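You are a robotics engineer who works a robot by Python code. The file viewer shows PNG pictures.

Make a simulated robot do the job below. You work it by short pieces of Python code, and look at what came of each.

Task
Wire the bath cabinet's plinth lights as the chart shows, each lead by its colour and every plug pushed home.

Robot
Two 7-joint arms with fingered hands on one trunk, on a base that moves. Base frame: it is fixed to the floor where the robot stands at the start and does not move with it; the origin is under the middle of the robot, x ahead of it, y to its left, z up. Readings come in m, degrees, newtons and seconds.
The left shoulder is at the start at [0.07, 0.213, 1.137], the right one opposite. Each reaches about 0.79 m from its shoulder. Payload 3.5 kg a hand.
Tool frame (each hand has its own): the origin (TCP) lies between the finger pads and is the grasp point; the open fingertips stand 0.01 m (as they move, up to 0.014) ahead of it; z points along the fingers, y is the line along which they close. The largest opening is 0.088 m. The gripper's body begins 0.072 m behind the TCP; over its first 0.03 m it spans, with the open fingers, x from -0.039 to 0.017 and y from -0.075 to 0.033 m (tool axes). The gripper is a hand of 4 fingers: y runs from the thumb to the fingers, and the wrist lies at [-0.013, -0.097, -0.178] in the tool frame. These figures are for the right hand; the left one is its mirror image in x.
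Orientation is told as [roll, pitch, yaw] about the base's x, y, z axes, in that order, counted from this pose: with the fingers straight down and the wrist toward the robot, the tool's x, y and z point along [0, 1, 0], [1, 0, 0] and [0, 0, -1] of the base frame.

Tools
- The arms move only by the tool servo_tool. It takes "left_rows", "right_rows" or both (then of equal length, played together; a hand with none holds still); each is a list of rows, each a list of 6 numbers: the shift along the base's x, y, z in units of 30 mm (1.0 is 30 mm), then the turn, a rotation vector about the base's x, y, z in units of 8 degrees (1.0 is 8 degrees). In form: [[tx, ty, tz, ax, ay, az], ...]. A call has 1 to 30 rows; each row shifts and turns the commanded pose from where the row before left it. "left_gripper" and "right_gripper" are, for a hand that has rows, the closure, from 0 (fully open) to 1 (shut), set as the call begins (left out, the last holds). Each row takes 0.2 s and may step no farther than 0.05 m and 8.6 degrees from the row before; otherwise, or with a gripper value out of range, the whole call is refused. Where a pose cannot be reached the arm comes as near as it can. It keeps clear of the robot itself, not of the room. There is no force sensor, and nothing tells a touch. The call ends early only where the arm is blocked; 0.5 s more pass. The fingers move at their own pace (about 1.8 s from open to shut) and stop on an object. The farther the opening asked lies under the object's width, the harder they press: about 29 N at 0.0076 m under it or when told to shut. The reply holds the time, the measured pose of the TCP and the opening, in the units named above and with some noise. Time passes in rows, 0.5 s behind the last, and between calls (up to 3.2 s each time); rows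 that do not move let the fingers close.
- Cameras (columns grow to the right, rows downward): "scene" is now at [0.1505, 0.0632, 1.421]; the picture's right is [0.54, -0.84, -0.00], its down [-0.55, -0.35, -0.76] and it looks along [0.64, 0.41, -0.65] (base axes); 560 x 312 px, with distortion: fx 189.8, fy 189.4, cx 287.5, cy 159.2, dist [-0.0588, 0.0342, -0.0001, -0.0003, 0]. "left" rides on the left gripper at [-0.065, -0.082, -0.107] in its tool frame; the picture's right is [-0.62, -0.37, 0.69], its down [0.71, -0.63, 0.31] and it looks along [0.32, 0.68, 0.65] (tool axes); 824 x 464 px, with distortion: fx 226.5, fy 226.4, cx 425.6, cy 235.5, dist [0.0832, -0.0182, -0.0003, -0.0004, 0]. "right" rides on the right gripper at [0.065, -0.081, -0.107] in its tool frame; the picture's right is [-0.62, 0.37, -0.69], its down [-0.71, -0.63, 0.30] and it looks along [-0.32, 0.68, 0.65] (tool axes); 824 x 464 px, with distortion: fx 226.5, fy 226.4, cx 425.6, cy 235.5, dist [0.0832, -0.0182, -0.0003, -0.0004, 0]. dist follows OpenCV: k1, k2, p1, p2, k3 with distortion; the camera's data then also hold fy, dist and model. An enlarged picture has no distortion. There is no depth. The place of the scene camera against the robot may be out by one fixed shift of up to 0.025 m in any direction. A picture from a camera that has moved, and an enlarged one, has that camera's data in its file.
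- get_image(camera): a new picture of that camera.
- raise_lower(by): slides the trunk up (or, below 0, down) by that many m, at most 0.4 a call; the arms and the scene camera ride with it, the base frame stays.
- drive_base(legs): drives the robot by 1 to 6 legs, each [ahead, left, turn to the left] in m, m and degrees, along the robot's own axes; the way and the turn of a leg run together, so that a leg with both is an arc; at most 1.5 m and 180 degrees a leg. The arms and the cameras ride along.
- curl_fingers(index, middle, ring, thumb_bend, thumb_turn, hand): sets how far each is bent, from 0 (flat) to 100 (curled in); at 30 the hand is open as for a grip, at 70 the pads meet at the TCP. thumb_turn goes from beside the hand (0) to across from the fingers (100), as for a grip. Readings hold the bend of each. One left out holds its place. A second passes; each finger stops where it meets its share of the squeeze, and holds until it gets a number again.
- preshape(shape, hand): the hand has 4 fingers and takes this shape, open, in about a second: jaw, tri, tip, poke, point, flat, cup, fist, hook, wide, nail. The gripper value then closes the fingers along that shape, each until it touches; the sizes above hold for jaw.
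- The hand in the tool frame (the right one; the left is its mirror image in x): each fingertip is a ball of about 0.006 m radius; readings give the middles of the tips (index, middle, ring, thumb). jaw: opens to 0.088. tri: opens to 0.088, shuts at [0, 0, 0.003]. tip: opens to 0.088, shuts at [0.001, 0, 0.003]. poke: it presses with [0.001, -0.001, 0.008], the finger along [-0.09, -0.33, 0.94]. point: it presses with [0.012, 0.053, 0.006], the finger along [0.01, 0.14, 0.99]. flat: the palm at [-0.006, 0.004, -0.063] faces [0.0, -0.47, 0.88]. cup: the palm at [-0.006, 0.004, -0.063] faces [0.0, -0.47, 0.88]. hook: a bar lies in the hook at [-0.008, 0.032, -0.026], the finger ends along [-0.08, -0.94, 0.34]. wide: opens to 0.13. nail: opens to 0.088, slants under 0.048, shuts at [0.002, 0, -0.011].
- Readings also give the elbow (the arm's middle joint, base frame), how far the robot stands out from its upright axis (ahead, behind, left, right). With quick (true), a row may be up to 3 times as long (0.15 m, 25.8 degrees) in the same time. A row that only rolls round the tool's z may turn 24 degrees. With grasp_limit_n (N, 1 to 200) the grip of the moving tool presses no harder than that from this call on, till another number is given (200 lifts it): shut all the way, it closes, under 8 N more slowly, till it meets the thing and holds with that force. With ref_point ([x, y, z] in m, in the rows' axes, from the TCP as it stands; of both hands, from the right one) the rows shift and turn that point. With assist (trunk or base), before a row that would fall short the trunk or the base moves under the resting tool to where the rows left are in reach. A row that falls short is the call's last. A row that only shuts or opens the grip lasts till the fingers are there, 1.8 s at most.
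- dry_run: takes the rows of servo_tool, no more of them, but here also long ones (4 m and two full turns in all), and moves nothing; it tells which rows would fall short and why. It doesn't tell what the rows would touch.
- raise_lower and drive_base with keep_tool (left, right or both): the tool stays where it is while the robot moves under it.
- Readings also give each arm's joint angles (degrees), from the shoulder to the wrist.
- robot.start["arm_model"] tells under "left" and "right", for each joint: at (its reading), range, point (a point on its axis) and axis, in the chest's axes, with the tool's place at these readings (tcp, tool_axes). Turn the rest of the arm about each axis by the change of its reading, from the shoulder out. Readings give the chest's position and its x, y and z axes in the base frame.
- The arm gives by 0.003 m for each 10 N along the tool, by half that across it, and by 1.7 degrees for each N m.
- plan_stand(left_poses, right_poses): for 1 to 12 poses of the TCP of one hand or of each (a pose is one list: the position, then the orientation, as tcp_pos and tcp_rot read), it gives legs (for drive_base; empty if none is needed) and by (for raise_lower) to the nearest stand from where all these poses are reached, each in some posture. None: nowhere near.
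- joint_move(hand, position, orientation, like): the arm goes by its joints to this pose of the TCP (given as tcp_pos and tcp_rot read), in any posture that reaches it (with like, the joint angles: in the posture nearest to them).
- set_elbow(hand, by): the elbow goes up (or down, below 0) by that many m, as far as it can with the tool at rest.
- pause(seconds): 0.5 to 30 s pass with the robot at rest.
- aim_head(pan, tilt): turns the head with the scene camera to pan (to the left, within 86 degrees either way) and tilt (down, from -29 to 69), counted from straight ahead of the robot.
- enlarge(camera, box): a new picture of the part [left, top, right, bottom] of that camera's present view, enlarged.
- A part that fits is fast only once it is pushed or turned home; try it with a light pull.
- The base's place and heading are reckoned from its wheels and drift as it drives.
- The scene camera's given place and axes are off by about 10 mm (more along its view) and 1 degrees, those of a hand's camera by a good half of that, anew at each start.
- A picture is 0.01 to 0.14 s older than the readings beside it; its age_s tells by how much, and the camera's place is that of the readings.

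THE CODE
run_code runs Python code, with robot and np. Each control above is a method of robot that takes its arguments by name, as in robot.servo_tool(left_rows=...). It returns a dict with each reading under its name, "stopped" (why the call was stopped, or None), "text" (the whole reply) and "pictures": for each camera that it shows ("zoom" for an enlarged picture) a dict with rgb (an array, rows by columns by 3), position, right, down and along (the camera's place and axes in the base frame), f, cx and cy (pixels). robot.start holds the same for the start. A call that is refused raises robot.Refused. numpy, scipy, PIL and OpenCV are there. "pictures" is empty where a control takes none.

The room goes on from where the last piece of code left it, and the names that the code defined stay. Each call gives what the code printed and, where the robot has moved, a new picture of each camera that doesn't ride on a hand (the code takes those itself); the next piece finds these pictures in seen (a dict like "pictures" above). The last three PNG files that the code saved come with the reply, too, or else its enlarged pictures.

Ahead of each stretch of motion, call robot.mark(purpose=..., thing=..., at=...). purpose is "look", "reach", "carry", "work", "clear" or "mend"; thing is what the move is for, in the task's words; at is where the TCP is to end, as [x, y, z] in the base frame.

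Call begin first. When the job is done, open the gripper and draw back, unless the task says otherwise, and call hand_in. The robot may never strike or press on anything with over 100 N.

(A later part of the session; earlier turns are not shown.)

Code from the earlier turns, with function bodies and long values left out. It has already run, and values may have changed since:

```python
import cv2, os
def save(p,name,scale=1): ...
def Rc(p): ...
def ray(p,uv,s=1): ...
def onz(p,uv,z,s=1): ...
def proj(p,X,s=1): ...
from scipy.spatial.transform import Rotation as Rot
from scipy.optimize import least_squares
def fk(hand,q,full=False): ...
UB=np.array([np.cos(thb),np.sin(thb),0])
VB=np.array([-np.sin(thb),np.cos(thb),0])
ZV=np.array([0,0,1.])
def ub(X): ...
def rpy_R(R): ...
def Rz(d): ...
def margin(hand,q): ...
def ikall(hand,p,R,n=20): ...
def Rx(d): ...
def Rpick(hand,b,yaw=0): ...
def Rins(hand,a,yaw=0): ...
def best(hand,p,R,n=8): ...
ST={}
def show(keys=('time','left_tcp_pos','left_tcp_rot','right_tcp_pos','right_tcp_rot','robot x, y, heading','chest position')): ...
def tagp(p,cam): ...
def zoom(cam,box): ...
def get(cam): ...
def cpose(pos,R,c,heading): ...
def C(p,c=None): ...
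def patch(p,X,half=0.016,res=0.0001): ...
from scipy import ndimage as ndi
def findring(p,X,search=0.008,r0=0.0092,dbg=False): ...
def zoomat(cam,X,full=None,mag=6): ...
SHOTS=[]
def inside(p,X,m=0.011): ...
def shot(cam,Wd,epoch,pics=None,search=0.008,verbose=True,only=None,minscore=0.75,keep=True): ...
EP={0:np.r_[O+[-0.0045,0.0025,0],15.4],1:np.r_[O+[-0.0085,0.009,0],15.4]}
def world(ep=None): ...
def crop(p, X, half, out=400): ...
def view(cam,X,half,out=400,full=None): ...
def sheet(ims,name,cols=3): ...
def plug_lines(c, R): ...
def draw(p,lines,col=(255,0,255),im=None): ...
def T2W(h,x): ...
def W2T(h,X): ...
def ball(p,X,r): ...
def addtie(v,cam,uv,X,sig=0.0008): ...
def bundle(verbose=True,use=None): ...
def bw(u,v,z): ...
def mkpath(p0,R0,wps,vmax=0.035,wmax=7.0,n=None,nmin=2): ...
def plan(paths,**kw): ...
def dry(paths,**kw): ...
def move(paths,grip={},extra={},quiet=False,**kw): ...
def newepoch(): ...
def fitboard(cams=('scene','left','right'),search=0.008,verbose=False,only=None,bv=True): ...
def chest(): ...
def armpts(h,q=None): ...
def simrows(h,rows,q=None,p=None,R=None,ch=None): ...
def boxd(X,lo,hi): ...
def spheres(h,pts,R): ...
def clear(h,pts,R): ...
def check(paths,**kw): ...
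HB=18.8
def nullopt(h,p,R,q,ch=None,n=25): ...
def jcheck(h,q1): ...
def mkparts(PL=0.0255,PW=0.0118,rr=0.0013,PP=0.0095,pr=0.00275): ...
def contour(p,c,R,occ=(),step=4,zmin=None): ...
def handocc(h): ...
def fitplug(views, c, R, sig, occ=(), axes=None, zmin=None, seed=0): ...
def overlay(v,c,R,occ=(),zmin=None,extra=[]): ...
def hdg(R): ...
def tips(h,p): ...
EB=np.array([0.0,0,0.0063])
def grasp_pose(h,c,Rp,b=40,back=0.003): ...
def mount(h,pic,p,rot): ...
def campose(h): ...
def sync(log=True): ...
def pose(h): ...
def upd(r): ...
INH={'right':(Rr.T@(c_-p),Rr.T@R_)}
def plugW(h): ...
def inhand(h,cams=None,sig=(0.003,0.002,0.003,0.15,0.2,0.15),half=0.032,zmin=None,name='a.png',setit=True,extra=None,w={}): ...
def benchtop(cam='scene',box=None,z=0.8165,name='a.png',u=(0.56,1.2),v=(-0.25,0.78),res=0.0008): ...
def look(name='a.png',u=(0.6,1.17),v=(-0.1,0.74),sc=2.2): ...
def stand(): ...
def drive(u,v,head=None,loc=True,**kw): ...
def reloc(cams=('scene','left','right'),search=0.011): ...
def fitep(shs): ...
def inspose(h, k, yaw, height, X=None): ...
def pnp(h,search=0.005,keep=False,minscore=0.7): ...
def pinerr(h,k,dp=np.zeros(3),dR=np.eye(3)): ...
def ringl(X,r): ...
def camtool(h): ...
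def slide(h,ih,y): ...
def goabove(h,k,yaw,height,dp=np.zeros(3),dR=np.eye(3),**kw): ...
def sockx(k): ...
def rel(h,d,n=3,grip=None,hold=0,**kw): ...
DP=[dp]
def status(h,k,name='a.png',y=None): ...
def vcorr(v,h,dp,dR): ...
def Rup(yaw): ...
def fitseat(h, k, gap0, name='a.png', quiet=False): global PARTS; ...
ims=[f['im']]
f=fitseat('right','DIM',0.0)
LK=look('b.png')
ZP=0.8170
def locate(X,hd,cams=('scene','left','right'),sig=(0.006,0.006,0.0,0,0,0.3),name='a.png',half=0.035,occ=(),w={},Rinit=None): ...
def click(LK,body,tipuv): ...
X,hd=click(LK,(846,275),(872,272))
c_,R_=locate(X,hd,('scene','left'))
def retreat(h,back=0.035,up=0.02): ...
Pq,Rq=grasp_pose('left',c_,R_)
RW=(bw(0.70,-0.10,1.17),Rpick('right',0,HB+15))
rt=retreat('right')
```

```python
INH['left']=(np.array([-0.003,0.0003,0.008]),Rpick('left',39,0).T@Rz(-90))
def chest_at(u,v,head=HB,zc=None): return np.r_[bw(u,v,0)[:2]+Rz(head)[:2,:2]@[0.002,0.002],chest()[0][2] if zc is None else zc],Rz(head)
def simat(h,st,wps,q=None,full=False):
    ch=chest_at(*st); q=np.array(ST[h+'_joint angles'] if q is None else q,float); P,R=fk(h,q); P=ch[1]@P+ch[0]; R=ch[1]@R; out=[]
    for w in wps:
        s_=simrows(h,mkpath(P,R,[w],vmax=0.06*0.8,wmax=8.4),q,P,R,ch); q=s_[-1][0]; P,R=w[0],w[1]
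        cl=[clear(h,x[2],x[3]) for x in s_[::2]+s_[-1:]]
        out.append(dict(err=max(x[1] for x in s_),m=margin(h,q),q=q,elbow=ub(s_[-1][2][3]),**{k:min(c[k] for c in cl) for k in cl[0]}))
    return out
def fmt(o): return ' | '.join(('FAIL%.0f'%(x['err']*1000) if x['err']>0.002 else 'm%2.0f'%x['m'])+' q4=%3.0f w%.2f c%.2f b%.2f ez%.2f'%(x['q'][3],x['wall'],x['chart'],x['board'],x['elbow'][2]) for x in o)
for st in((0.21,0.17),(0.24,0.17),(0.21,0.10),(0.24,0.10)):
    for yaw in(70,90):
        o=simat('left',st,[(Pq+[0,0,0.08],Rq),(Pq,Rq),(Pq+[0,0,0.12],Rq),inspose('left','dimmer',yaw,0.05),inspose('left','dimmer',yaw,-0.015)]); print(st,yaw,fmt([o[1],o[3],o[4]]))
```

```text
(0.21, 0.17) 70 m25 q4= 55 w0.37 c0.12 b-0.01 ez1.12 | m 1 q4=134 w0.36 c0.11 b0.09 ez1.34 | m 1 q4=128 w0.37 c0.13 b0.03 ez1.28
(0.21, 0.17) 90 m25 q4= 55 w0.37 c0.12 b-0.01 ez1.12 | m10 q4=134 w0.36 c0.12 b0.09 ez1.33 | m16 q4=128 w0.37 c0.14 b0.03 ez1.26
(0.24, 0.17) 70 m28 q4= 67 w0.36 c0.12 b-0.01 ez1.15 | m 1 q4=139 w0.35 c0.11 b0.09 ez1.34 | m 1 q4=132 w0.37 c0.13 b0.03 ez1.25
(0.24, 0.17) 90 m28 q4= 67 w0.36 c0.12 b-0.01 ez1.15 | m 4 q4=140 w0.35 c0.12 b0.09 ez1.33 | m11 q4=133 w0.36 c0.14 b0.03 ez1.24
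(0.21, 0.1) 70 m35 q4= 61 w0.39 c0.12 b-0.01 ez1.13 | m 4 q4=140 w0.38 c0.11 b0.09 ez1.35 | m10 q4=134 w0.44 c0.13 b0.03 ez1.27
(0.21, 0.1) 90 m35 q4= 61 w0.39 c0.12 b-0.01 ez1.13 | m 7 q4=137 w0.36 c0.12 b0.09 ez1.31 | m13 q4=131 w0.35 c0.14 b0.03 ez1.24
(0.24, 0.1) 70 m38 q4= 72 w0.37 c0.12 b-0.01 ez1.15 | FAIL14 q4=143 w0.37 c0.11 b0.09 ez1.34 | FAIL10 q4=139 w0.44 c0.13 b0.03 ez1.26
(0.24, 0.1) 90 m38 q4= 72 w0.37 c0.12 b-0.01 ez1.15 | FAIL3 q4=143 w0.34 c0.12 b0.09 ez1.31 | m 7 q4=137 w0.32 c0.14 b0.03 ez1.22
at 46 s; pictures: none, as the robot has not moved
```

```python
def clear(h,pts,R):
    S,r=spheres(h,pts,R); B_=np.c_[S@UB,S@VB,S[:,2]]; e=EP[max(EP)]; Q=(S-e[:3])@Rz(e[3])
    ch=np.min([boxd(B_,np.array([0.64+0.155*t,-0.42,0.81]),np.array([0.83,0.015,0.81+0.272*min(1,t+0.17)])) for t in np.linspace(0,1,7)],axis=0)
    bd=np.min([boxd(Q,np.array([-0.1,-0.305,-0.3]),np.array([0.108,0.305,0.0])),boxd(Q,np.array([-0.11,-0.325,-0.3]),np.array([0.125,0.325,-0.026])),boxd(B_,np.array([0.56,-0.46,0]),np.array([1.2,0.78,0.811]))],axis=0)
    return dict(wall=(0.82-B_[:,1]-r).min(),back=(1.19-B_[:,0]-r).min(),chart=(ch-r).min(),board=(bd-r).min())
def toboard(X): e=EP[max(EP)]; return Rz(-e[3])@(X-e[:3])
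def fromboard(x): e=EP[max(EP)]; return e[:3]+Rz(e[3])@x
robot.mark(purpose='clear',thing='green plug in HUB DIM',at=RW[0].tolist())
move({'right':[rt,(bw(0.60,0.15,1.03),Rins('right',30,HB+60)),RW]})
cb=toboard(c_)
robot.mark(purpose='reach',thing='second plug of the green lead',at=Pq.tolist())
drive(0.21,0.17,HB)
c_,R_=locate(fromboard(cb),hdg(R_),('scene','right'),name=None)
Pq,Rq=grasp_pose('left',c_,R_)
def hoverpose(h,Pq,Rq,up=0.05,fw=0.012): return (Pq+up*ZV-fw*Rq[:,1]*1.0,Rq)
paths={'left':[(bw(0.80,0.30,1.06),Rpick('left',20,HB+5)),hoverpose('left',Pq,Rq,0.045,0.03)]}
_=check(paths)
LK=look()
```

```text
right rows 21 err mm [ 1.1  3.4 -0.1] deg [-0.1 -0.1 -0.2] w 0.0216 q [153.9, 50.7, 49.1, 84.3, 68.0, -25.8, -69.3] elbow [ 0.36 -0.18  1.32]
stand [ 0.213  0.168 19.   ] 52.8
reloc {'scene': 17, 'left': 14, 'right': 2} shift [-0.75  0.85  0.    0.06]
plug [0.896  0.1386 0.817 ] heading vs bench -80.7 pitch 0.0 roll 0.0 score 0.33 ['scene', 'right']
left n 16 maxerr 0.0001 minmargin 5 end q [103.   7.  36.  73.   4.  11.  10.] elbow [0.57 0.39 1.18] {'wall': 0.237, 'back': 0.295, 'chart': 0.115, 'board': 0.038}
arm-arm 0.302 | every row is in reach
at 53 s; pictures: scene, a.png
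```

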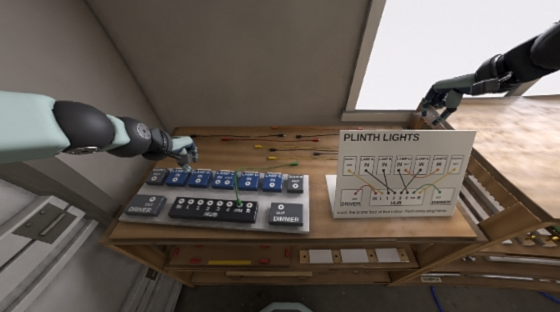

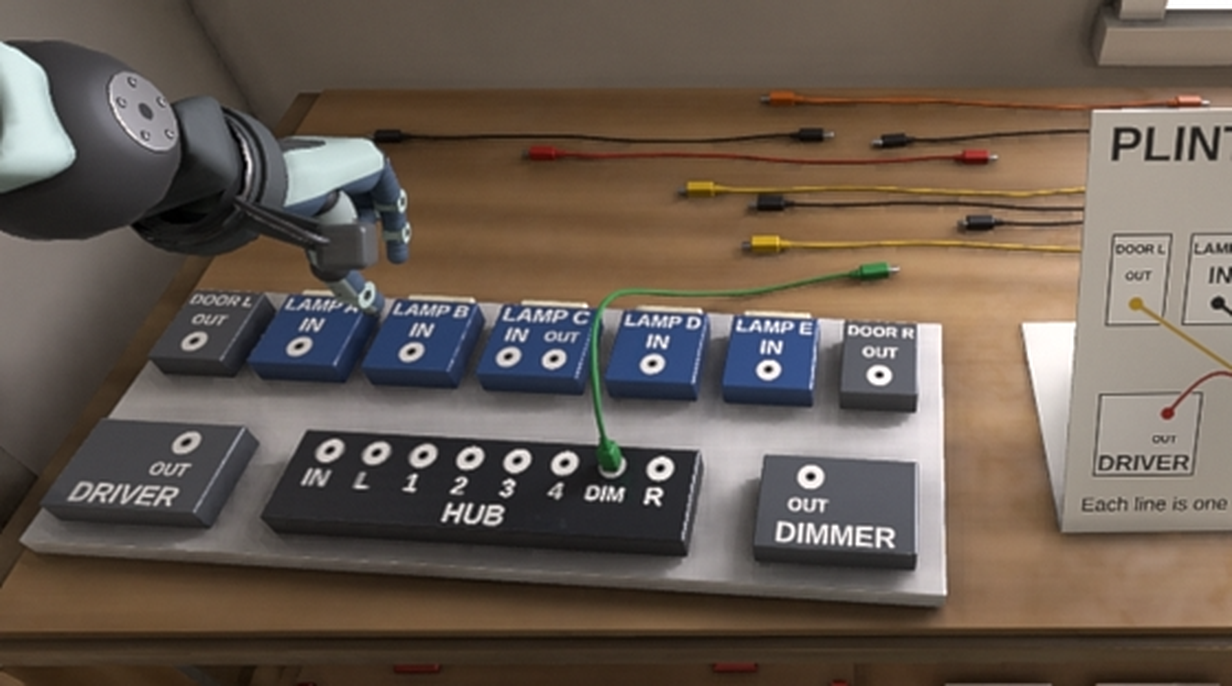

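```python
move(paths,grip={'left':0.72})
def pickview(h,c,Rp,name='a.png',cams=None,sig=(0.004,0.004,0,0,0,0.15),w=None):
    return locate(c,hdg(Rp),cams or (h,'scene'),sig=sig,name=name,occ=handocc(h),half=0.032,w=w or {'scene':0.5})
c1,R1_=pickview('left',c_,R_,cams=('left',),name=None)
c2,R2_=pickview('left',c_,R_,cams=('scene',),name=None)
c3,R3_=pickview('left',c_,R_,sig=(0.004,0.004,0.002,0,0,0.15))
```

```text
left rows 16 err mm [ 0.8  2.3 -0.8] deg [0.  0.2 0. ] w 0.0232 q [104.1, 6.1, 35.1, 74.5, 3.3, 12.0, 11.4] elbow [0.57 0.39 1.19]
plug [0.8964 0.1358 0.817 ] heading vs bench -81.1 pitch 0.0 roll 0.0 score 0.62 ['left']
plug [0.8951 0.1369 0.817 ] heading vs bench -77.2 pitch 0.0 roll 0.0 score 0.44 ['scene']
plug [0.8978 0.1357 0.8147] heading vs bench -81.2 pitch 0.0 roll 0.0 score 0.58 ['left', 'scene']
at 57 s; pictures: scene, a.png
```

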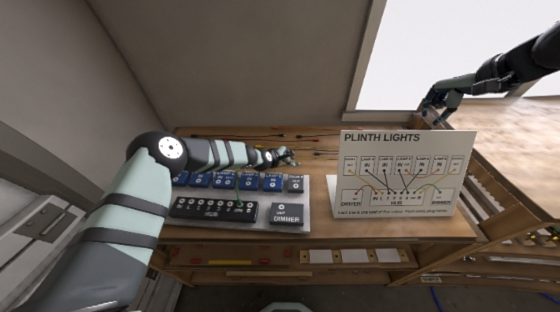

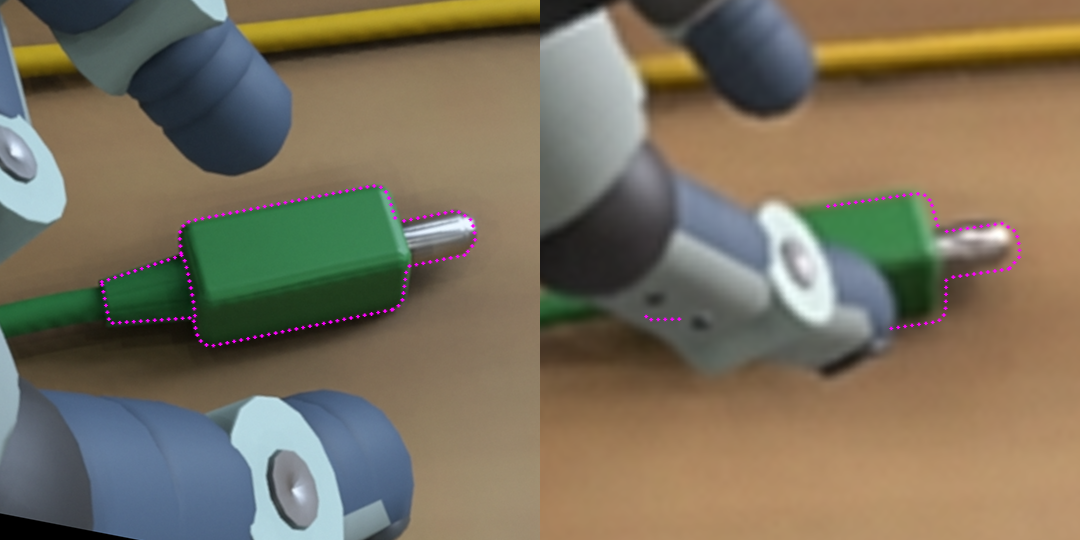

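```python
def grab(h,c,Rp,b=40,back=0.0035,dz=0.0005):
    Pq,Rq=grasp_pose(h,c,Rp,b,back); Pq=Pq+dz*ZV
    move({h:[(Pq+0.018*ZV,Rq),(Pq,Rq,1.5)]},vmax=0.018)
    rel(h,[0,0,0],1,grip=1.0,hold=1)
    p,Rr=pose(h); INH[h]=(np.array([0.003 if h=='right' else -0.003,0.0003,0.008]),Rr.T@Rp); print('closed w',ST[h+'_width'],'at',((p-Pq)*1000).round(1))
grab('left',c1,R1_)
robot.mark(purpose='carry',thing='green lead, second plug to DIMMER OUT',at=(world()['dimmer']+[0,0,0.02]).tolist())
p,Rr=pose('left'); move({'left':[(p+[0,0,0.02],Rr,1.5),(p+[0,0,0.06]-0.01*UB,Rr)]},vmax=0.025)
_=inhand('left',cams=('left','scene'),w={'scene':0.5})
for yaw in(80,95): _=check({'left':[(bw(0.78,0.15,0.99),Rpick('left',10,HB-30)),inspose('left','dimmer',yaw,0.03),inspose('left','dimmer',yaw,-0.02)]})
```

```text
left rows 6 err mm [ 0.3 -0.8  1.2] deg [ 0.2 -0.2  0.2] w 0.0232 q [94.0, 2.0, 33.7, 58.1, 0.0, 6.5, 9.6] elbow [0.58 0.38 1.14]
closed w 0.0055 at [ 0.2 -0.9  1.7]
left rows 5 err mm [-1.8  1.  -1. ] deg [ 0.1  0.  -0. ] w 0.0055 q [104.7, 5.1, 35.2, 70.2, 3.8, 8.0, 11.9] elbow [0.57 0.39 1.19]
left in hand c [0.2 0.8 8.9] a 48.3 ytilt -10.6 roll -4.7 tip [-16.2  -3.3  23.5] score 0.63
left n 23 maxerr 0.0001 minmargin 9 end q [ 108.    9.   14.  128.  -59.   55. -143.] elbow [0.57 0.42 1.2 ] {'wall': 0.343, 'back': 0.281, 'chart': 0.115, 'board': 0.026}
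arm-arm 0.3 | every row is in reach
left n 24 maxerr 0.0002 minmargin 12 end q [ 110.   17.   13.  125.  -52.   31. -146.] elbow [0.56 0.46 1.21] {'wall': 0.298, 'back': 0.281, 'chart': 0.116, 'board': 0.026}
arm-arm 0.302 | every row is in reach
at 62 s; pictures: scene, a.png
```

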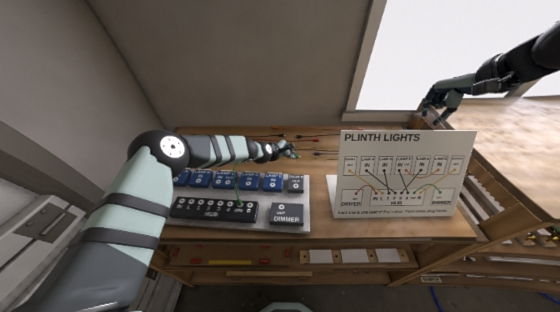

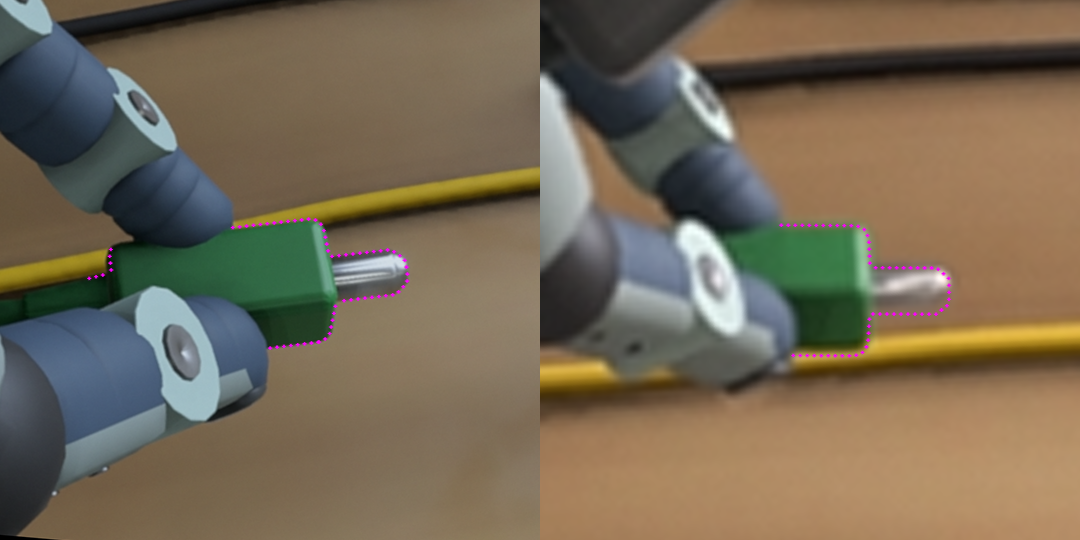

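```python
print(ST['left_fingertips'],ST['left_bend'],ST['left_width'])
c,Rp=plugW('left')
vs=[view(k,c,0.022,540) for k in('left','scene','right')]
def tips2(h,p): return [ball(p,T2W(h,np.array(t)),0.006) for t in np.array(ST[h+'_fingertips'])[[0,3]]]
sheet([draw(v,tips2('left',v),(255,255,0),overlay(v,c,Rp,extra=tips('left',v))) for v in vs if v is not None],'a.png')
```

```text
[[-0.0014, 0.0082, 0.0018], [0.0069, -0.0023, -0.0484], [0.0209, -0.0044, -0.0556], [0.001, -0.0097, 0.0021]] [68.0, 100.0, 100.0, 66.0, 100.0] 0.0055
at 62 s; pictures: a.png
```

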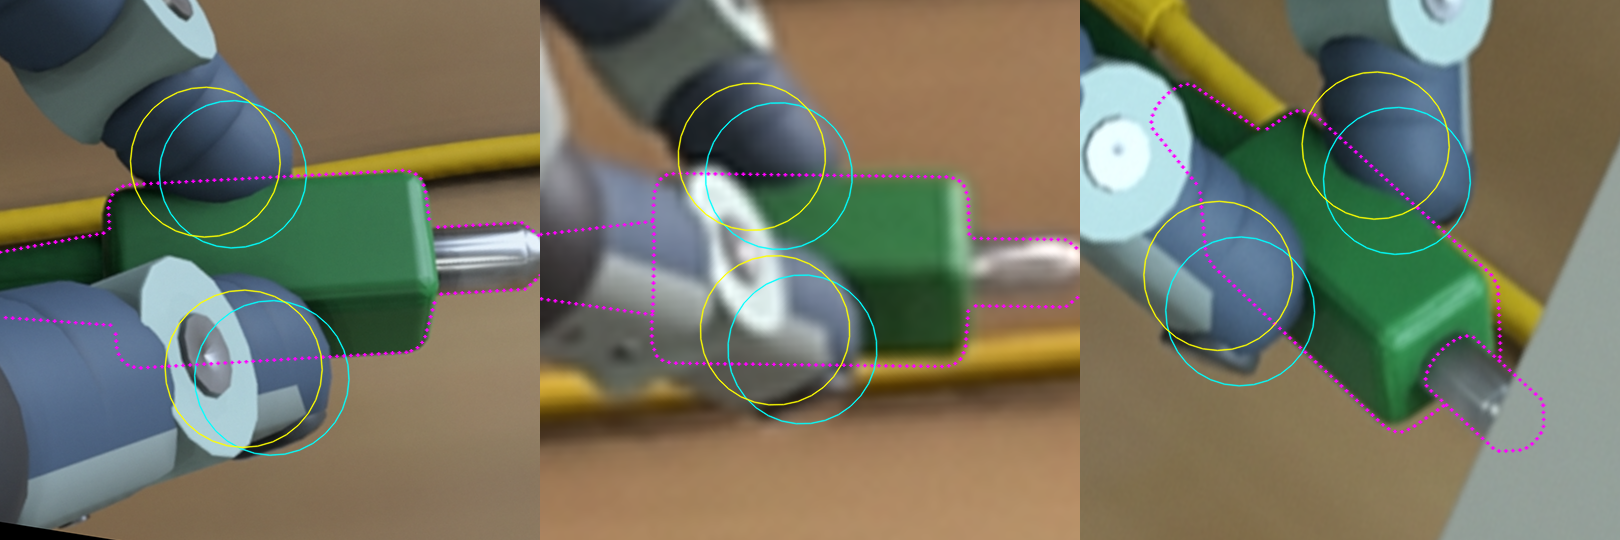

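```python
robot.mark(purpose='mend',thing='shallow grip on the second green plug',at=Pq.tolist())
Pq,Rq=grasp_pose('left',c1,R1_,40,0.0035)
move({'left':[(Pq+0.02*ZV,Rq),(Pq+0.0025*ZV,Rq,1.5)]},vmax=0.025)
rel('left',[0,0,0],1,grip=0.76,hold=0)
c4,R4=locate(c1,hdg(R1_),('left','right','scene'),sig=(0.004,0.004,0.003,0,0,0.2),occ=handocc('left'),half=0.03,w={'scene':0.5,'right':0.5})
print(W2T('left',c4)*1000,pose('left')[0]-Pq)
```

```text
left rows 5 err mm [ 1.9 -2.2 -1.2] deg [-0.4 -0.2 -0.3] w 0.0 q [93.7, 2.0, 33.3, 57.4, -0.9, 5.6, 9.7] elbow [0.58 0.37 1.13]
plug [0.9008 0.14   0.8156] heading vs bench -73.4 pitch 0.0 roll 0.0 score 0.10 ['left', 'right', 'scene']
[4.1992 4.1009 6.7588] [ 0.0021 -0.0022  0.0017]
at 65 s; pictures: scene, a.png
```

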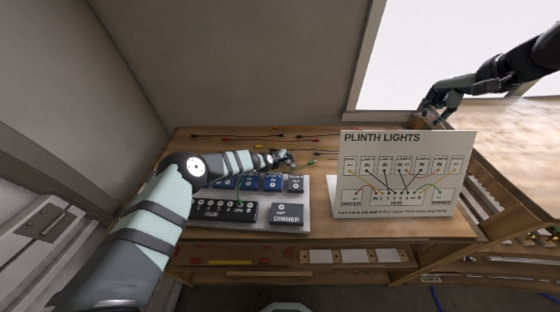

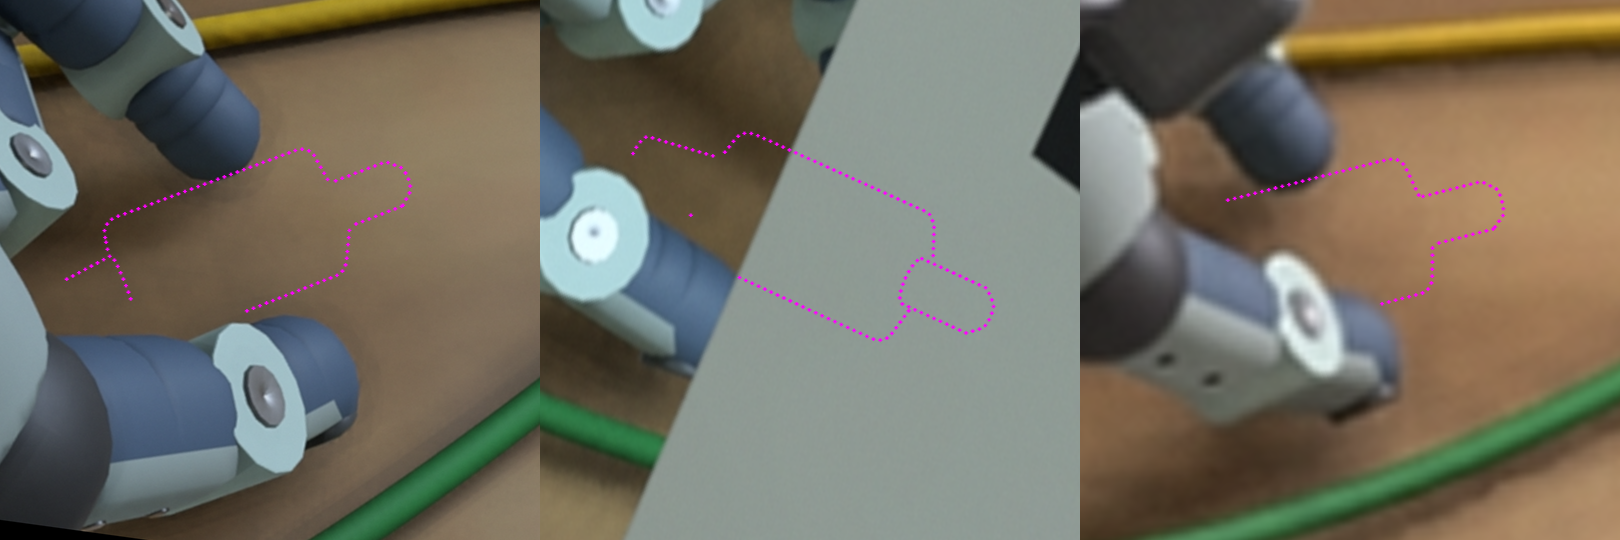

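```python
LK=look('b.png',u=(0.75,1.05),v=(-0.05,0.4),sc=1.8)
save(get('left'),'a.png')
```

```text
at 65 s; pictures: b.png, a.png
```

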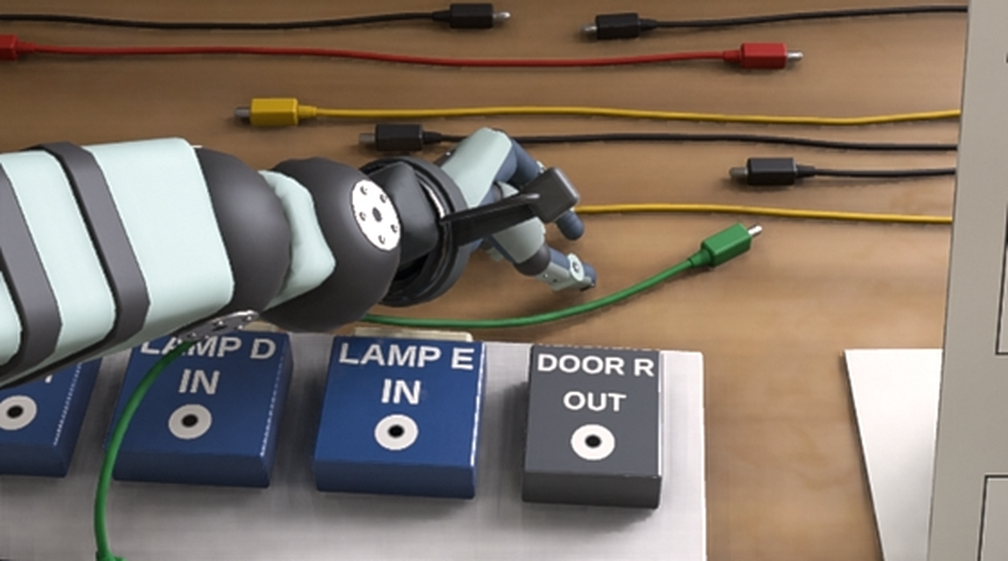

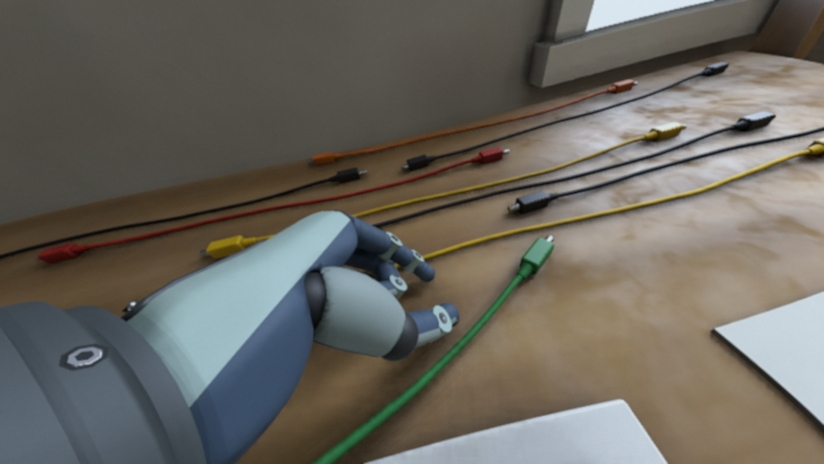

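```python
X,hd=click(LK,(726,245),(760,229))
c_,R_=locate(X,hd,('left','scene'))
Pq,Rq=grasp_pose('left',c_,R_,40,0.0035); p,Rr=pose('left')
paths={'left':[(p+[0,0,0.03],Rr),hoverpose('left',Pq,Rq,0.036,0.024),(Pq,Rq)]}
_=check(paths)
```

```text
plug [0.9052 0.0638 0.817 ] heading vs bench -56.9 pitch 0.0 roll 0.0 score 0.53 ['left', 'scene']
left n 8 maxerr 0.0001 minmargin 5 end q [ 87. -18.  42.  38.  31.  15.  29.] elbow [0.56 0.27 1.1 ] {'wall': 0.38, 'back': 0.263, 'chart': -0.004, 'board': 0.016}
arm-arm 0.273 | every row is in reach
at 65 s; pictures: scene, a.png
```

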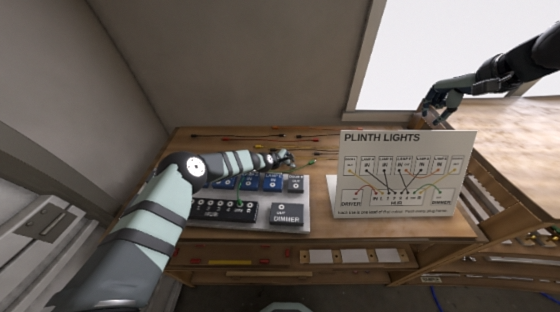

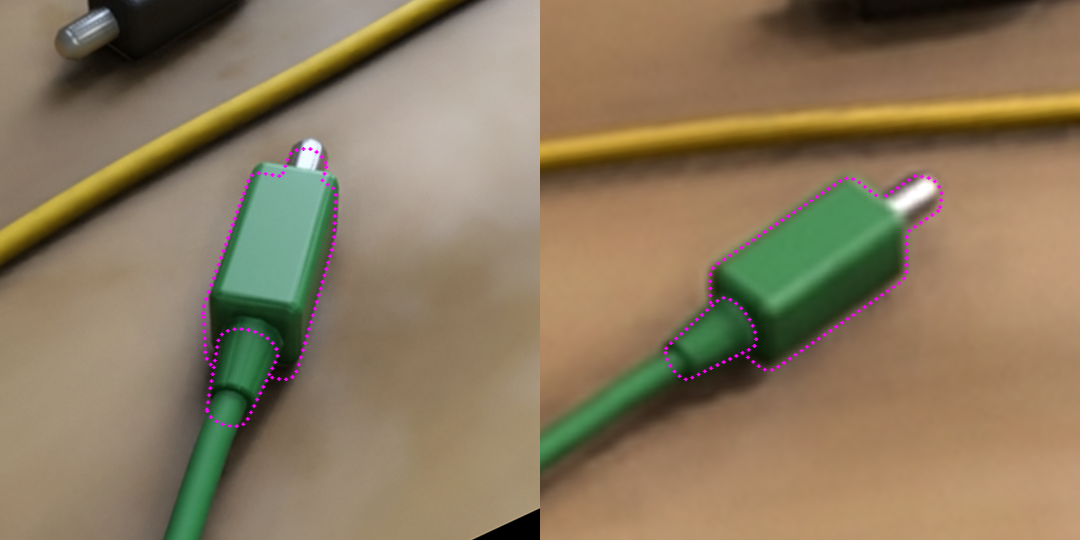

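```python
def clear(h,pts,R):
    S,r=spheres(h,pts,R); B_=np.c_[S@UB,S@VB,S[:,2]]; e=EP[max(EP)]; Q=(S-e[:3])@Rz(e[3])
    ts=np.linspace(0,0.9,10)
    ch=np.min([boxd(B_,np.array([0.643+0.155*t,-0.42,0.81+0.265*t]),np.array([0.648+0.155*(t+.1),0.014,0.81+0.265*(t+.1)])) for t in ts]+[boxd(B_,np.array([0.65+0.155*t,-0.40,0.81]),np.array([0.83,-0.02,0.81+0.265*(t+.1)])) for t in ts[::2]],axis=0)
    bd=np.min([boxd(Q,np.array([-0.1,-0.305,-0.3]),np.array([0.108,0.305,0.0])),boxd(Q,np.array([-0.11,-0.325,-0.3]),np.array([0.125,0.325,-0.026])),boxd(B_,np.array([0.56,-0.46,0]),np.array([1.2,0.78,0.811]))],axis=0)
    return dict(wall=(0.82-B_[:,1]-r).min(),back=(1.19-B_[:,0]-r).min(),chart=(ch-r).min(),board=(bd-r).min())
robot.mark(purpose='mend',thing='second plug of the green lead, picked up again',at=Pq.tolist())
paths['left']=paths['left'][:2]; _=check(paths)
move(paths,grip={'left':0.77},vmax=0.025)
c1,R1_=pickview('left',c_,R_,cams=('left',),name='b.png',sig=(0.008,0.008,0,0,0,0.25))
c2,R2_=pickview('left',c1,R1_,cams=('left',),name=None,sig=(0.003,0.003,0.004,0,0,0.05))
```

```text
left n 7 maxerr 0.0002 minmargin 7 end q [ 95. -16.  47.  51.  36.  19.  34.] elbow [0.56 0.28 1.14] {'wall': 0.38, 'back': 0.263, 'chart': 0.011, 'board': 0.03}
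arm-arm 0.277 | every row is in reach
left rows 7 err mm [-1.2  0.5  0.6] deg [-0.1 -0.   0.3] w 0.0205 q [94.9, -15.5, 48.2, 52.6, 37.3, 20.7, 33.8] elbow [0.56 0.28 1.15]
plug [0.9058 0.0642 0.817 ] heading vs bench -56.7 pitch 0.0 roll 0.0 score 0.63 ['left']
plug [0.907  0.0645 0.8151] heading vs bench -56.9 pitch 0.0 roll 0.0 score 0.63 ['left']
at 67 s; pictures: scene, b.png
```

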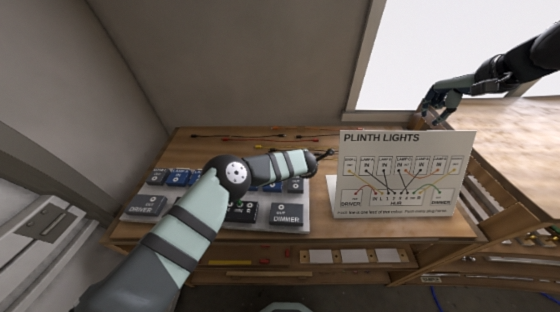

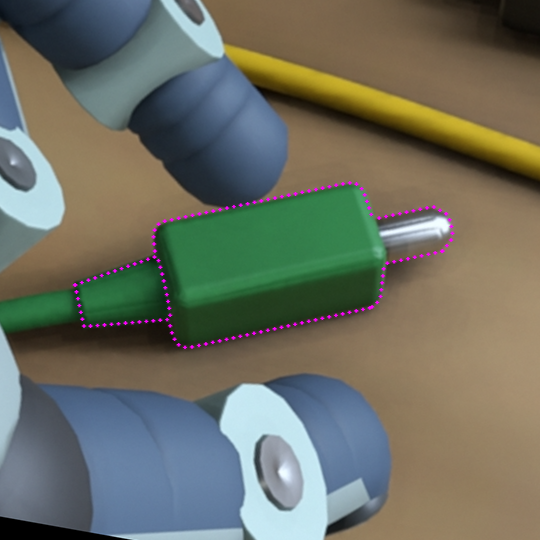

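```python
ZP=0.8155
Pq,Rq=grasp_pose('left',c2,R2_,40,0.0035)
move({'left':[(Pq+0.016*ZV,Rq),(Pq-0.002*ZV,Rq,1.5)]},vmax=0.018)
def between(h,c,Rp,name='a.png',cams=None):
    c3,R3=locate(c,hdg(Rp),cams or (h,),sig=(0.004,0.004,0.004,0,0,0.1),occ=handocc(h),half=0.028,name=name)
    p,Rr=pose(h); e=c3-(p+Rr@EB); d=R3.T@e; print('plug centre from pinch: along %.1f side %.1f up %.1f'%tuple(d*1000),'tcp z %.4f'%p[2]); return c3,R3,d
c3,R3_,d=between('left',c2,R2_); print(ST['left_fingertips'])
```

```text
left rows 6 err mm [ 2.4 -1.4  3.2] deg [-0.2 -0.2 -0.4] w 0.0207 q [86.2, -17.4, 43.2, 38.3, 30.1, 15.6, 27.8] elbow [0.56 0.27 1.1 ]
plug [0.9106 0.0618 0.8123] heading vs bench -57.3 pitch 0.0 roll 0.0 score 0.63 ['left']
plug centre from pinch: along 5.0 side 1.3 up -3.9 tcp z 0.8210
[[-0.0001, 0.015, 0.003], [0.0065, -0.0029, -0.0397], [0.0207, -0.0056, -0.0467], [-0.001, -0.0172, 0.0017]]
at 68 s; pictures: scene, a.png
```

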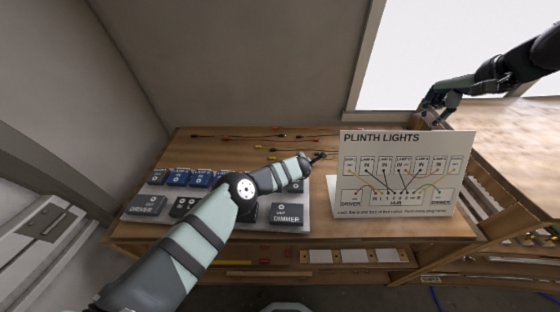

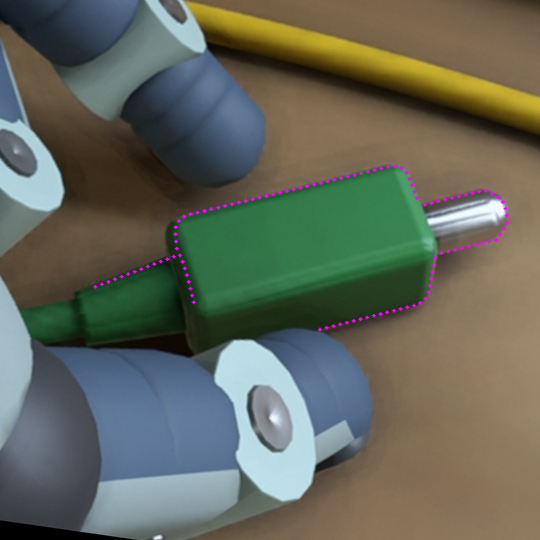

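```python
rel('left',[0,0,0.0015],1,grip=1.0,hold=1); print(ST['left_width'],pose('left')[0][2])
p,Rr=pose('left'); INH['left']=(np.array([-0.003,0.0003,0.008]),Rr.T@R2_)
robot.mark(purpose='carry',thing='green lead, second plug to DIMMER OUT',at=(world()['dimmer']+[0,0,0.02]).tolist())
move({'left':[(p+[0,0,0.015],Rr,1.5),(p+[0,0,0.04]+0.02*VB-0.005*UB,Rr)]},vmax=0.025)
_=inhand('left',cams=('left','scene'),w={'scene':0.5}); print(ST['left_width'])
```

```text
0.0012 0.8219210699824859
left rows 4 err mm [ 0.3 -1.2 -1.3] deg [ 0.   0.3 -0.1] w 0.0043 q [95.8, -10.9, 46.0, 54.1, 32.9, 18.7, 31.2] elbow [0.57 0.3  1.15]
left in hand c [-4.3 -0.3  8.7] a 47.5 ytilt -3.3 roll -6.1 tip [-20.7  -1.6  23.7] score 0.66
0.0043
at 71 s; pictures: scene, a.png
```

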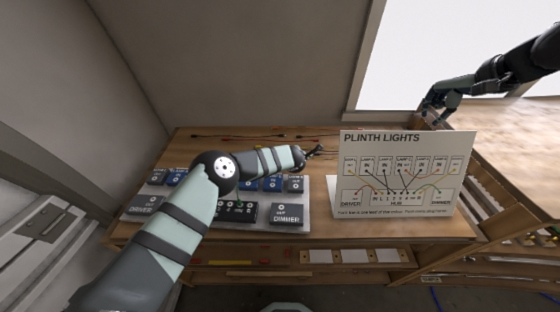

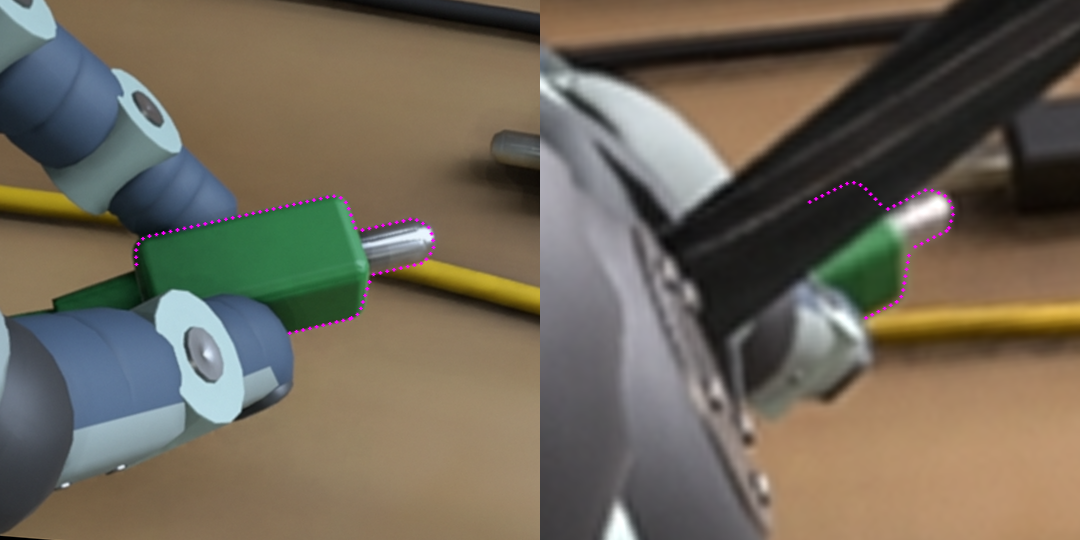

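```python
print(ST['left_fingertips'])
paths={'left':[(bw(0.82,0.14,0.96),Rpick('left',20,HB-5)),(bw(0.72,0.17,0.98),Rins('left',20,HB-55)),inspose('left','dimmer',88,0.035)]}
_=check(paths)
move(paths)
dp,dR,n=pnp('left',keep=True); DP[0]=dp
ih=inhand('left',cams=('left',),half=0.024,sig=(0.002,0.002,0.002,0.1,0.1,0.1),name='b.png'); pinerr('left','dimmer',dp,dR)
print(ST['left_fingertips'])
LK=look()
```

```text
[[-0.0017, 0.009, 0.0038], [0.0066, -0.0025, -0.0495], [0.0209, -0.0053, -0.0537], [-0.0013, -0.0093, 0.0028]]
left n 26 maxerr 0.0002 minmargin 10 end q [ 128.   14.   20.  134.  -26.   42. -121.] elbow [0.53 0.43 1.3 ] {'wall': 0.323, 'back': 0.281, 'chart': 0.044, 'board': 0.045}
arm-arm 0.29 | every row is in reach
left rows 26 err mm [ 0.1 -1.5  1.1] deg [-0.2  0.2 -0. ] w 0.0044 q [128.3, 13.4, 21.5, 134.0, -24.8, 42.3, -120.2] elbow [0.53 0.44 1.29]
pnp 2 rings, tcp shift mm [-2.2  1.9 -1.1] rot [0.08 0.03 0.08] rms 0.1
left in hand c [-5.9 -0.2  8.4] a 49.8 ytilt 1.9 roll -4.0 tip [-22.9   0.5  22.8] score 0.66
dimmer pin tip - socket (u,v,z) mm [-4.1 -1.1 34.1] tilt [-2.4 -5.2]
[[-0.0017, 0.009, 0.0038], [0.0066, -0.0025, -0.0495], [0.0215, -0.0035, -0.0547], [-0.0032, -0.0105, 0.0032]]
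at 76 s; pictures: scene, b.png, a.png
```

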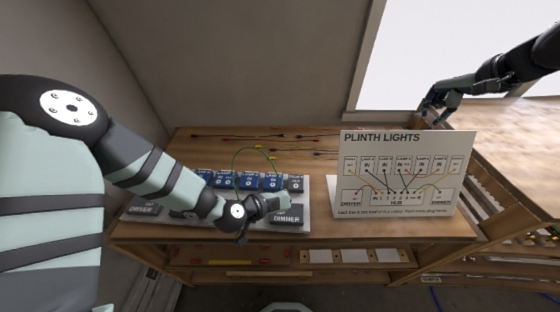

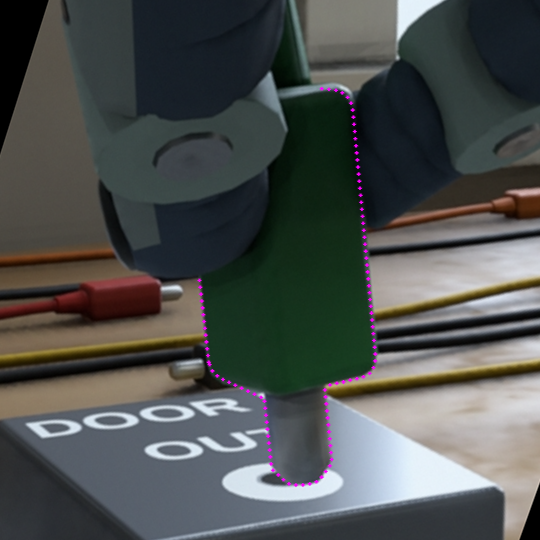

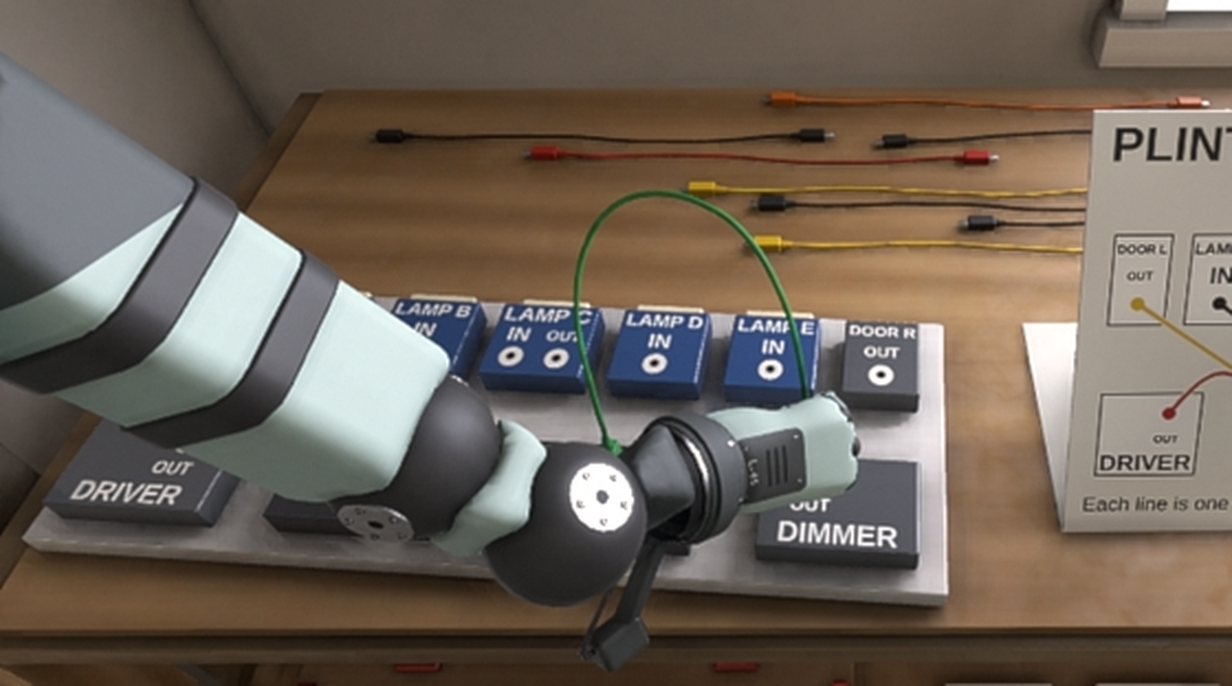

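```python
def ringfit(zc,X,search):
    # ring in the picture itself: returns shift of the ring centre in the plane across the line of sight
    v=crop(zc,X,0.009+search+0.004,220); g=cv2.GaussianBlur(v['rgb'].astype(np.float32).min(2),(0,0),0.8)
    t=np.radians(np.arange(0,360,5)); E=proj(v,X+0.00905*np.c_[np.cos(t),np.sin(t),0*t]); c0=proj(v,X)[0]
    mm=220/2/(0.009+search+0.004)/1000
    T=np.zeros((220,220),np.uint8); cv2.fillPoly(T,[np.round(E*16).astype(np.int32)],255,cv2.LINE_AA,4)
    M=cv2.dilate(T,cv2.getStructuringElement(cv2.MORPH_ELLIPSE,(2*int(1.2*mm)+1,)*2))
    cv2.fillPoly(T,[np.round(proj(v,X+[0,0,0.0003]+0.0036*np.c_[np.cos(t),np.sin(t),0*t])*16).astype(np.int32)],0,cv2.LINE_AA,4)
    k=int(search*1000*mm); sc=np.nan_to_num(cv2.matchTemplate(g,T[k:-k,k:-k].astype(np.float32),cv2.TM_CCOEFF_NORMED,mask=(M[k:-k,k:-k]>0).astype(np.float32)),nan=-1,posinf=-1,neginf=-1)
    sc[np.abs(sc)>1.001]=-1; _,mx,_,loc=cv2.minMaxLoc(sc); d=np.array(loc,float)-k
    tg=np.roll(E,-1,0)-np.roll(E,1,0); N=np.c_[tg[:,1],-tg[:,0]]; N/=np.linalg.norm(N,axis=1)[:,None]; N*=np.sign(((E-c0)*N).sum(1))[:,None]
    s_=np.arange(-0.7*mm,0.7*mm,0.25)
    for it in range(2):
        pr=ndi.map_coordinates(g,[E[:,1:2]+d[1]+N[:,1:2]*s_,E[:,0:1]+d[0]+N[:,0:1]*s_],order=1); gr=-np.gradient(pr,axis=1); j=gr.argmax(1); st=gr.max(1)
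        ok=(st>0.3*np.percentile(st,80))&(j>0)&(j<len(s_)-1)
        if ok.sum()<20: return None
        A_=np.c_[N,((E-c0)*N).sum(1)/(9*mm),np.ones(len(N))][ok]; b=s_[j][ok]
        f=least_squares(lambda x:np.r_[A_@x-b,x[2:]*0.5],np.zeros(4),loss='cauchy',f_scale=0.1*mm); d=d+f.x[:2]
    inl=(np.abs(f.fun[:-2])<0.2*mm).sum()/len(t)
    return dict(ray=ray(v,c0+d),score=mx,inl=inl,d=d/mm)
def shot(cam,Wd,epoch,pics=None,search=0.006,verbose=False,only=None,minscore=0.7,keep=True):
    full=C(get(cam)); pl=[]; ob={}; ref=None
    for k,X in Wd.items():
        if (only and k not in only) or k in DONE: continue
        z=next((z for z in pl if inside(C(z),X,0.012+search)),None)
        if z is None:
            dist=np.linalg.norm(X-full['position']); z=zoomat(cam,X,full,mag=6 if cam=='scene' else float(np.clip(dist*20,2.0,6)))
            if z is not None: pl.append(z)
        if z is None: continue
        zc=C(z); f=ringfit(zc,X,search)
        if verbose: print(cam,k,None if f is None else (f['d'].round(1),round(f['score'],2),round(f['inl'],2)))
        if f is None or f['score']<minscore or f['inl']<0.6: continue
        ob[k]=Rc(zc).T@f['ray'][1]; ref=z
    if ob:
        sh=dict(cam=cam,epoch=epoch,pos=np.array(ref['position']),R=Rot.from_matrix(Rc(ref)).as_matrix(),heading=ref['heading'],ob=ob)
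        if keep: SHOTS.append(sh)
        return sh
DONE={'DIM'}
SHOTS.pop()
sh=shot('left',world(),max(EP),verbose=True,keep=False)
dp,dR,n=pnp('left',keep=True); DP[0]=dp; pinerr('left','dimmer',dp,dR)
sh=shot('scene',world(),max(EP),verbose=True,keep=False)
save(get('left'),'a.png')
```

```text
left E (array([ 2.5, -1.7]), 0.95, np.float64(1.0))
left doorR (array([ 1.6, -1.8]), 0.68, np.float64(0.83))
left dimmer (array([ 1.6, -2.2]), 0.88, np.float64(1.0))
pnp 2 rings, tcp shift mm [-2.2  1.9 -1.2] rot [0.09 0.02 0.07] rms 0.1
dimmer pin tip - socket (u,v,z) mm [-4.  -1.1 34. ] tilt [-2.3 -5.2]
scene doorL (array([ 5.7, -5.2]), 0.14, np.float64(0.36))
scene A None
scene B (array([ 5.7, -2.7]), 0.22, np.float64(0.24))
scene Cin (array([1.7, 0.3]), 0.95, np.float64(1.0))
scene Cout (array([1.7, 0.2]), 0.95, np.float64(1.0))
scene D (array([ 1.8, -0.1]), 0.95, np.float64(1.0))
scene E (array([ 1.7, -0.3]), 0.95, np.float64(1.0))
scene doorR (array([ 1.4, -0.5]), 0.94, np.float64(1.0))
scene driver None
scene IN (array([5. , 5.1]), 0.0, np.float64(0.19))
scene L (array([6.1, 6. ]), 0.1, np.float64(0.24))
scene 1 (array([-5.9,  1.9]), 0.06, np.float64(0.17))
scene 2 (array([-4.1,  5.9]), 0.19, np.float64(0.35))
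scene 3 (array([-1.8,  5.1]), 0.22, np.float64(0.18))
scene 4 (array([5.8, 5.7]), 0.05, np.float64(0.28))
scene R (array([-4.4, -1.6]), 0.3, np.float64(0.24))
scene dimmer (array([ 6. , -6.4]), 0.22, np.float64(0.29))
at 76 s; pictures: a.png
```

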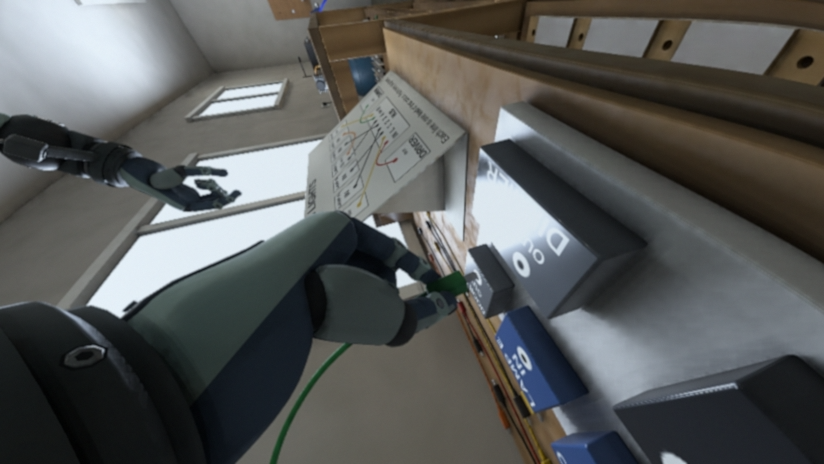

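```python
def ringrange(zc,X,o,d):
    # range from the ring's width; X on the measured ray
    dist=(X-o)@d; X=o+d*dist; v=crop(zc,X,0.012,400); g=cv2.GaussianBlur(v['rgb'].astype(np.float32).min(2),(0,0),1.0); mm=400/24
    t=np.radians(np.arange(0,360,2)); E=proj(v,X+0.009*np.c_[np.cos(t),np.sin(t),0*t]); c0=proj(v,X)[0]
    tg=np.roll(E,-1,0)-np.roll(E,1,0); N=np.c_[tg[:,1],-tg[:,0]]; N/=np.linalg.norm(N,axis=1)[:,None]; N*=np.sign(((E-c0)*N).sum(1))[:,None]
    s_=np.arange(-0.6*mm,0.6*mm,0.25); pr=ndi.map_coordinates(g,[E[:,1:2]+N[:,1:2]*s_,E[:,0:1]+N[:,0:1]*s_],order=1)
    gr=ndi.gaussian_filter1d(-np.gradient(pr,axis=1),4,axis=1); j=gr.argmax(1); st=gr.max(1); ok=(st>0.3*np.percentile(st,80))&(j>0)&(j<len(s_)-1)
    if (ok&(N[:,0]>0.7)).sum()<4 or (ok&(N[:,0]<-0.7)).sum()<4: return None
    A_=np.c_[N,N[:,0]*(E-c0)[:,0]/(9*mm),N[:,1]*(E-c0)[:,1]/(9*mm),np.ones(len(N))][ok]; b=s_[j][ok]
    f=least_squares(lambda x:np.r_[A_@x-b,x[4]*3],np.zeros(5),loss='cauchy',f_scale=0.05*mm)
    return dist/(1+f.x[2]/(9*mm))
def rangeto(h,k):
    X=world()[k]; full=C(get(h)); z=zoomat(h,X,full,3.5); zc=C(z); f=ringfit(zc,X,0.006)
    if f is None or f['score']<0.6: return None
    return ringrange(zc,X,*f['ray'])
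for k in('dimmer','E'):
    print(k,rangeto('left',k),np.linalg.norm(world()[k]-dp-C(get('left'))['position']))
robot.mark(purpose='work',thing='green plug into DIMMER OUT',at=(world()['dimmer']+[0,0,0.02]).tolist())
INH['left']=slide('left',ih,-0.0003)
goabove('left','dimmer',88,0.005,dp,dR,vmax=0.015)
def hovercheck(h,k,y=None,name='a.png'):
    dp,dR,n=pnp(h,keep=True); DP[0]=dp; rr=rangeto(h,k); cp=C(get(h))['position']
    print('range by size',rr and round(rr,4),'by pose',round(np.linalg.norm(world()[k]-dp-cp),4))
    ih=inhand(h,cams=(h,),half=0.026,sig=(0.002,0.002,0.002,0.1,0.1,0.1),name=name,extra=sockx(k))
    f=np.array(ST[h+'_fingertips']); print('finger mid',((f[0]+f[3])/2*1000).round(1))
    if y is not None: INH[h]=slide(h,ih,y)
    e=pinerr(h,k,dp,dR); return dp,dR,e
dp,dR,e=hovercheck('left','dimmer')
```

```text
dimmer 0.17473579165134814 0.17628273730850835
E 0.241423690972656 0.24501065087469043
left rows 4 err mm [ 0.   2.6 -1.1] deg [ 0.  -0.4 -0. ] w 0.0044 q [123.4, 8.9, 21.7, 131.5, -23.2, 47.7, -122.5] elbow [0.54 0.42 1.28]
pnp 2 rings, tcp shift mm [-2.2  0.6 -1. ] rot [0.01 0.06 0.1 ] rms 0.1
range by size 0.1606 by pose 0.1611
left in hand c [-4.8  1.2 10.3] a 54.8 ytilt -1.4 roll -1.1 tip [-23.    0.7  23.2] score 0.59
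finger mid [-2.4 -0.8  3.5]
dimmer pin tip - socket (u,v,z) mm [0.9 0.9 3.7] tilt [-4.8  2.9]
at 78 s; pictures: scene, a.png
```

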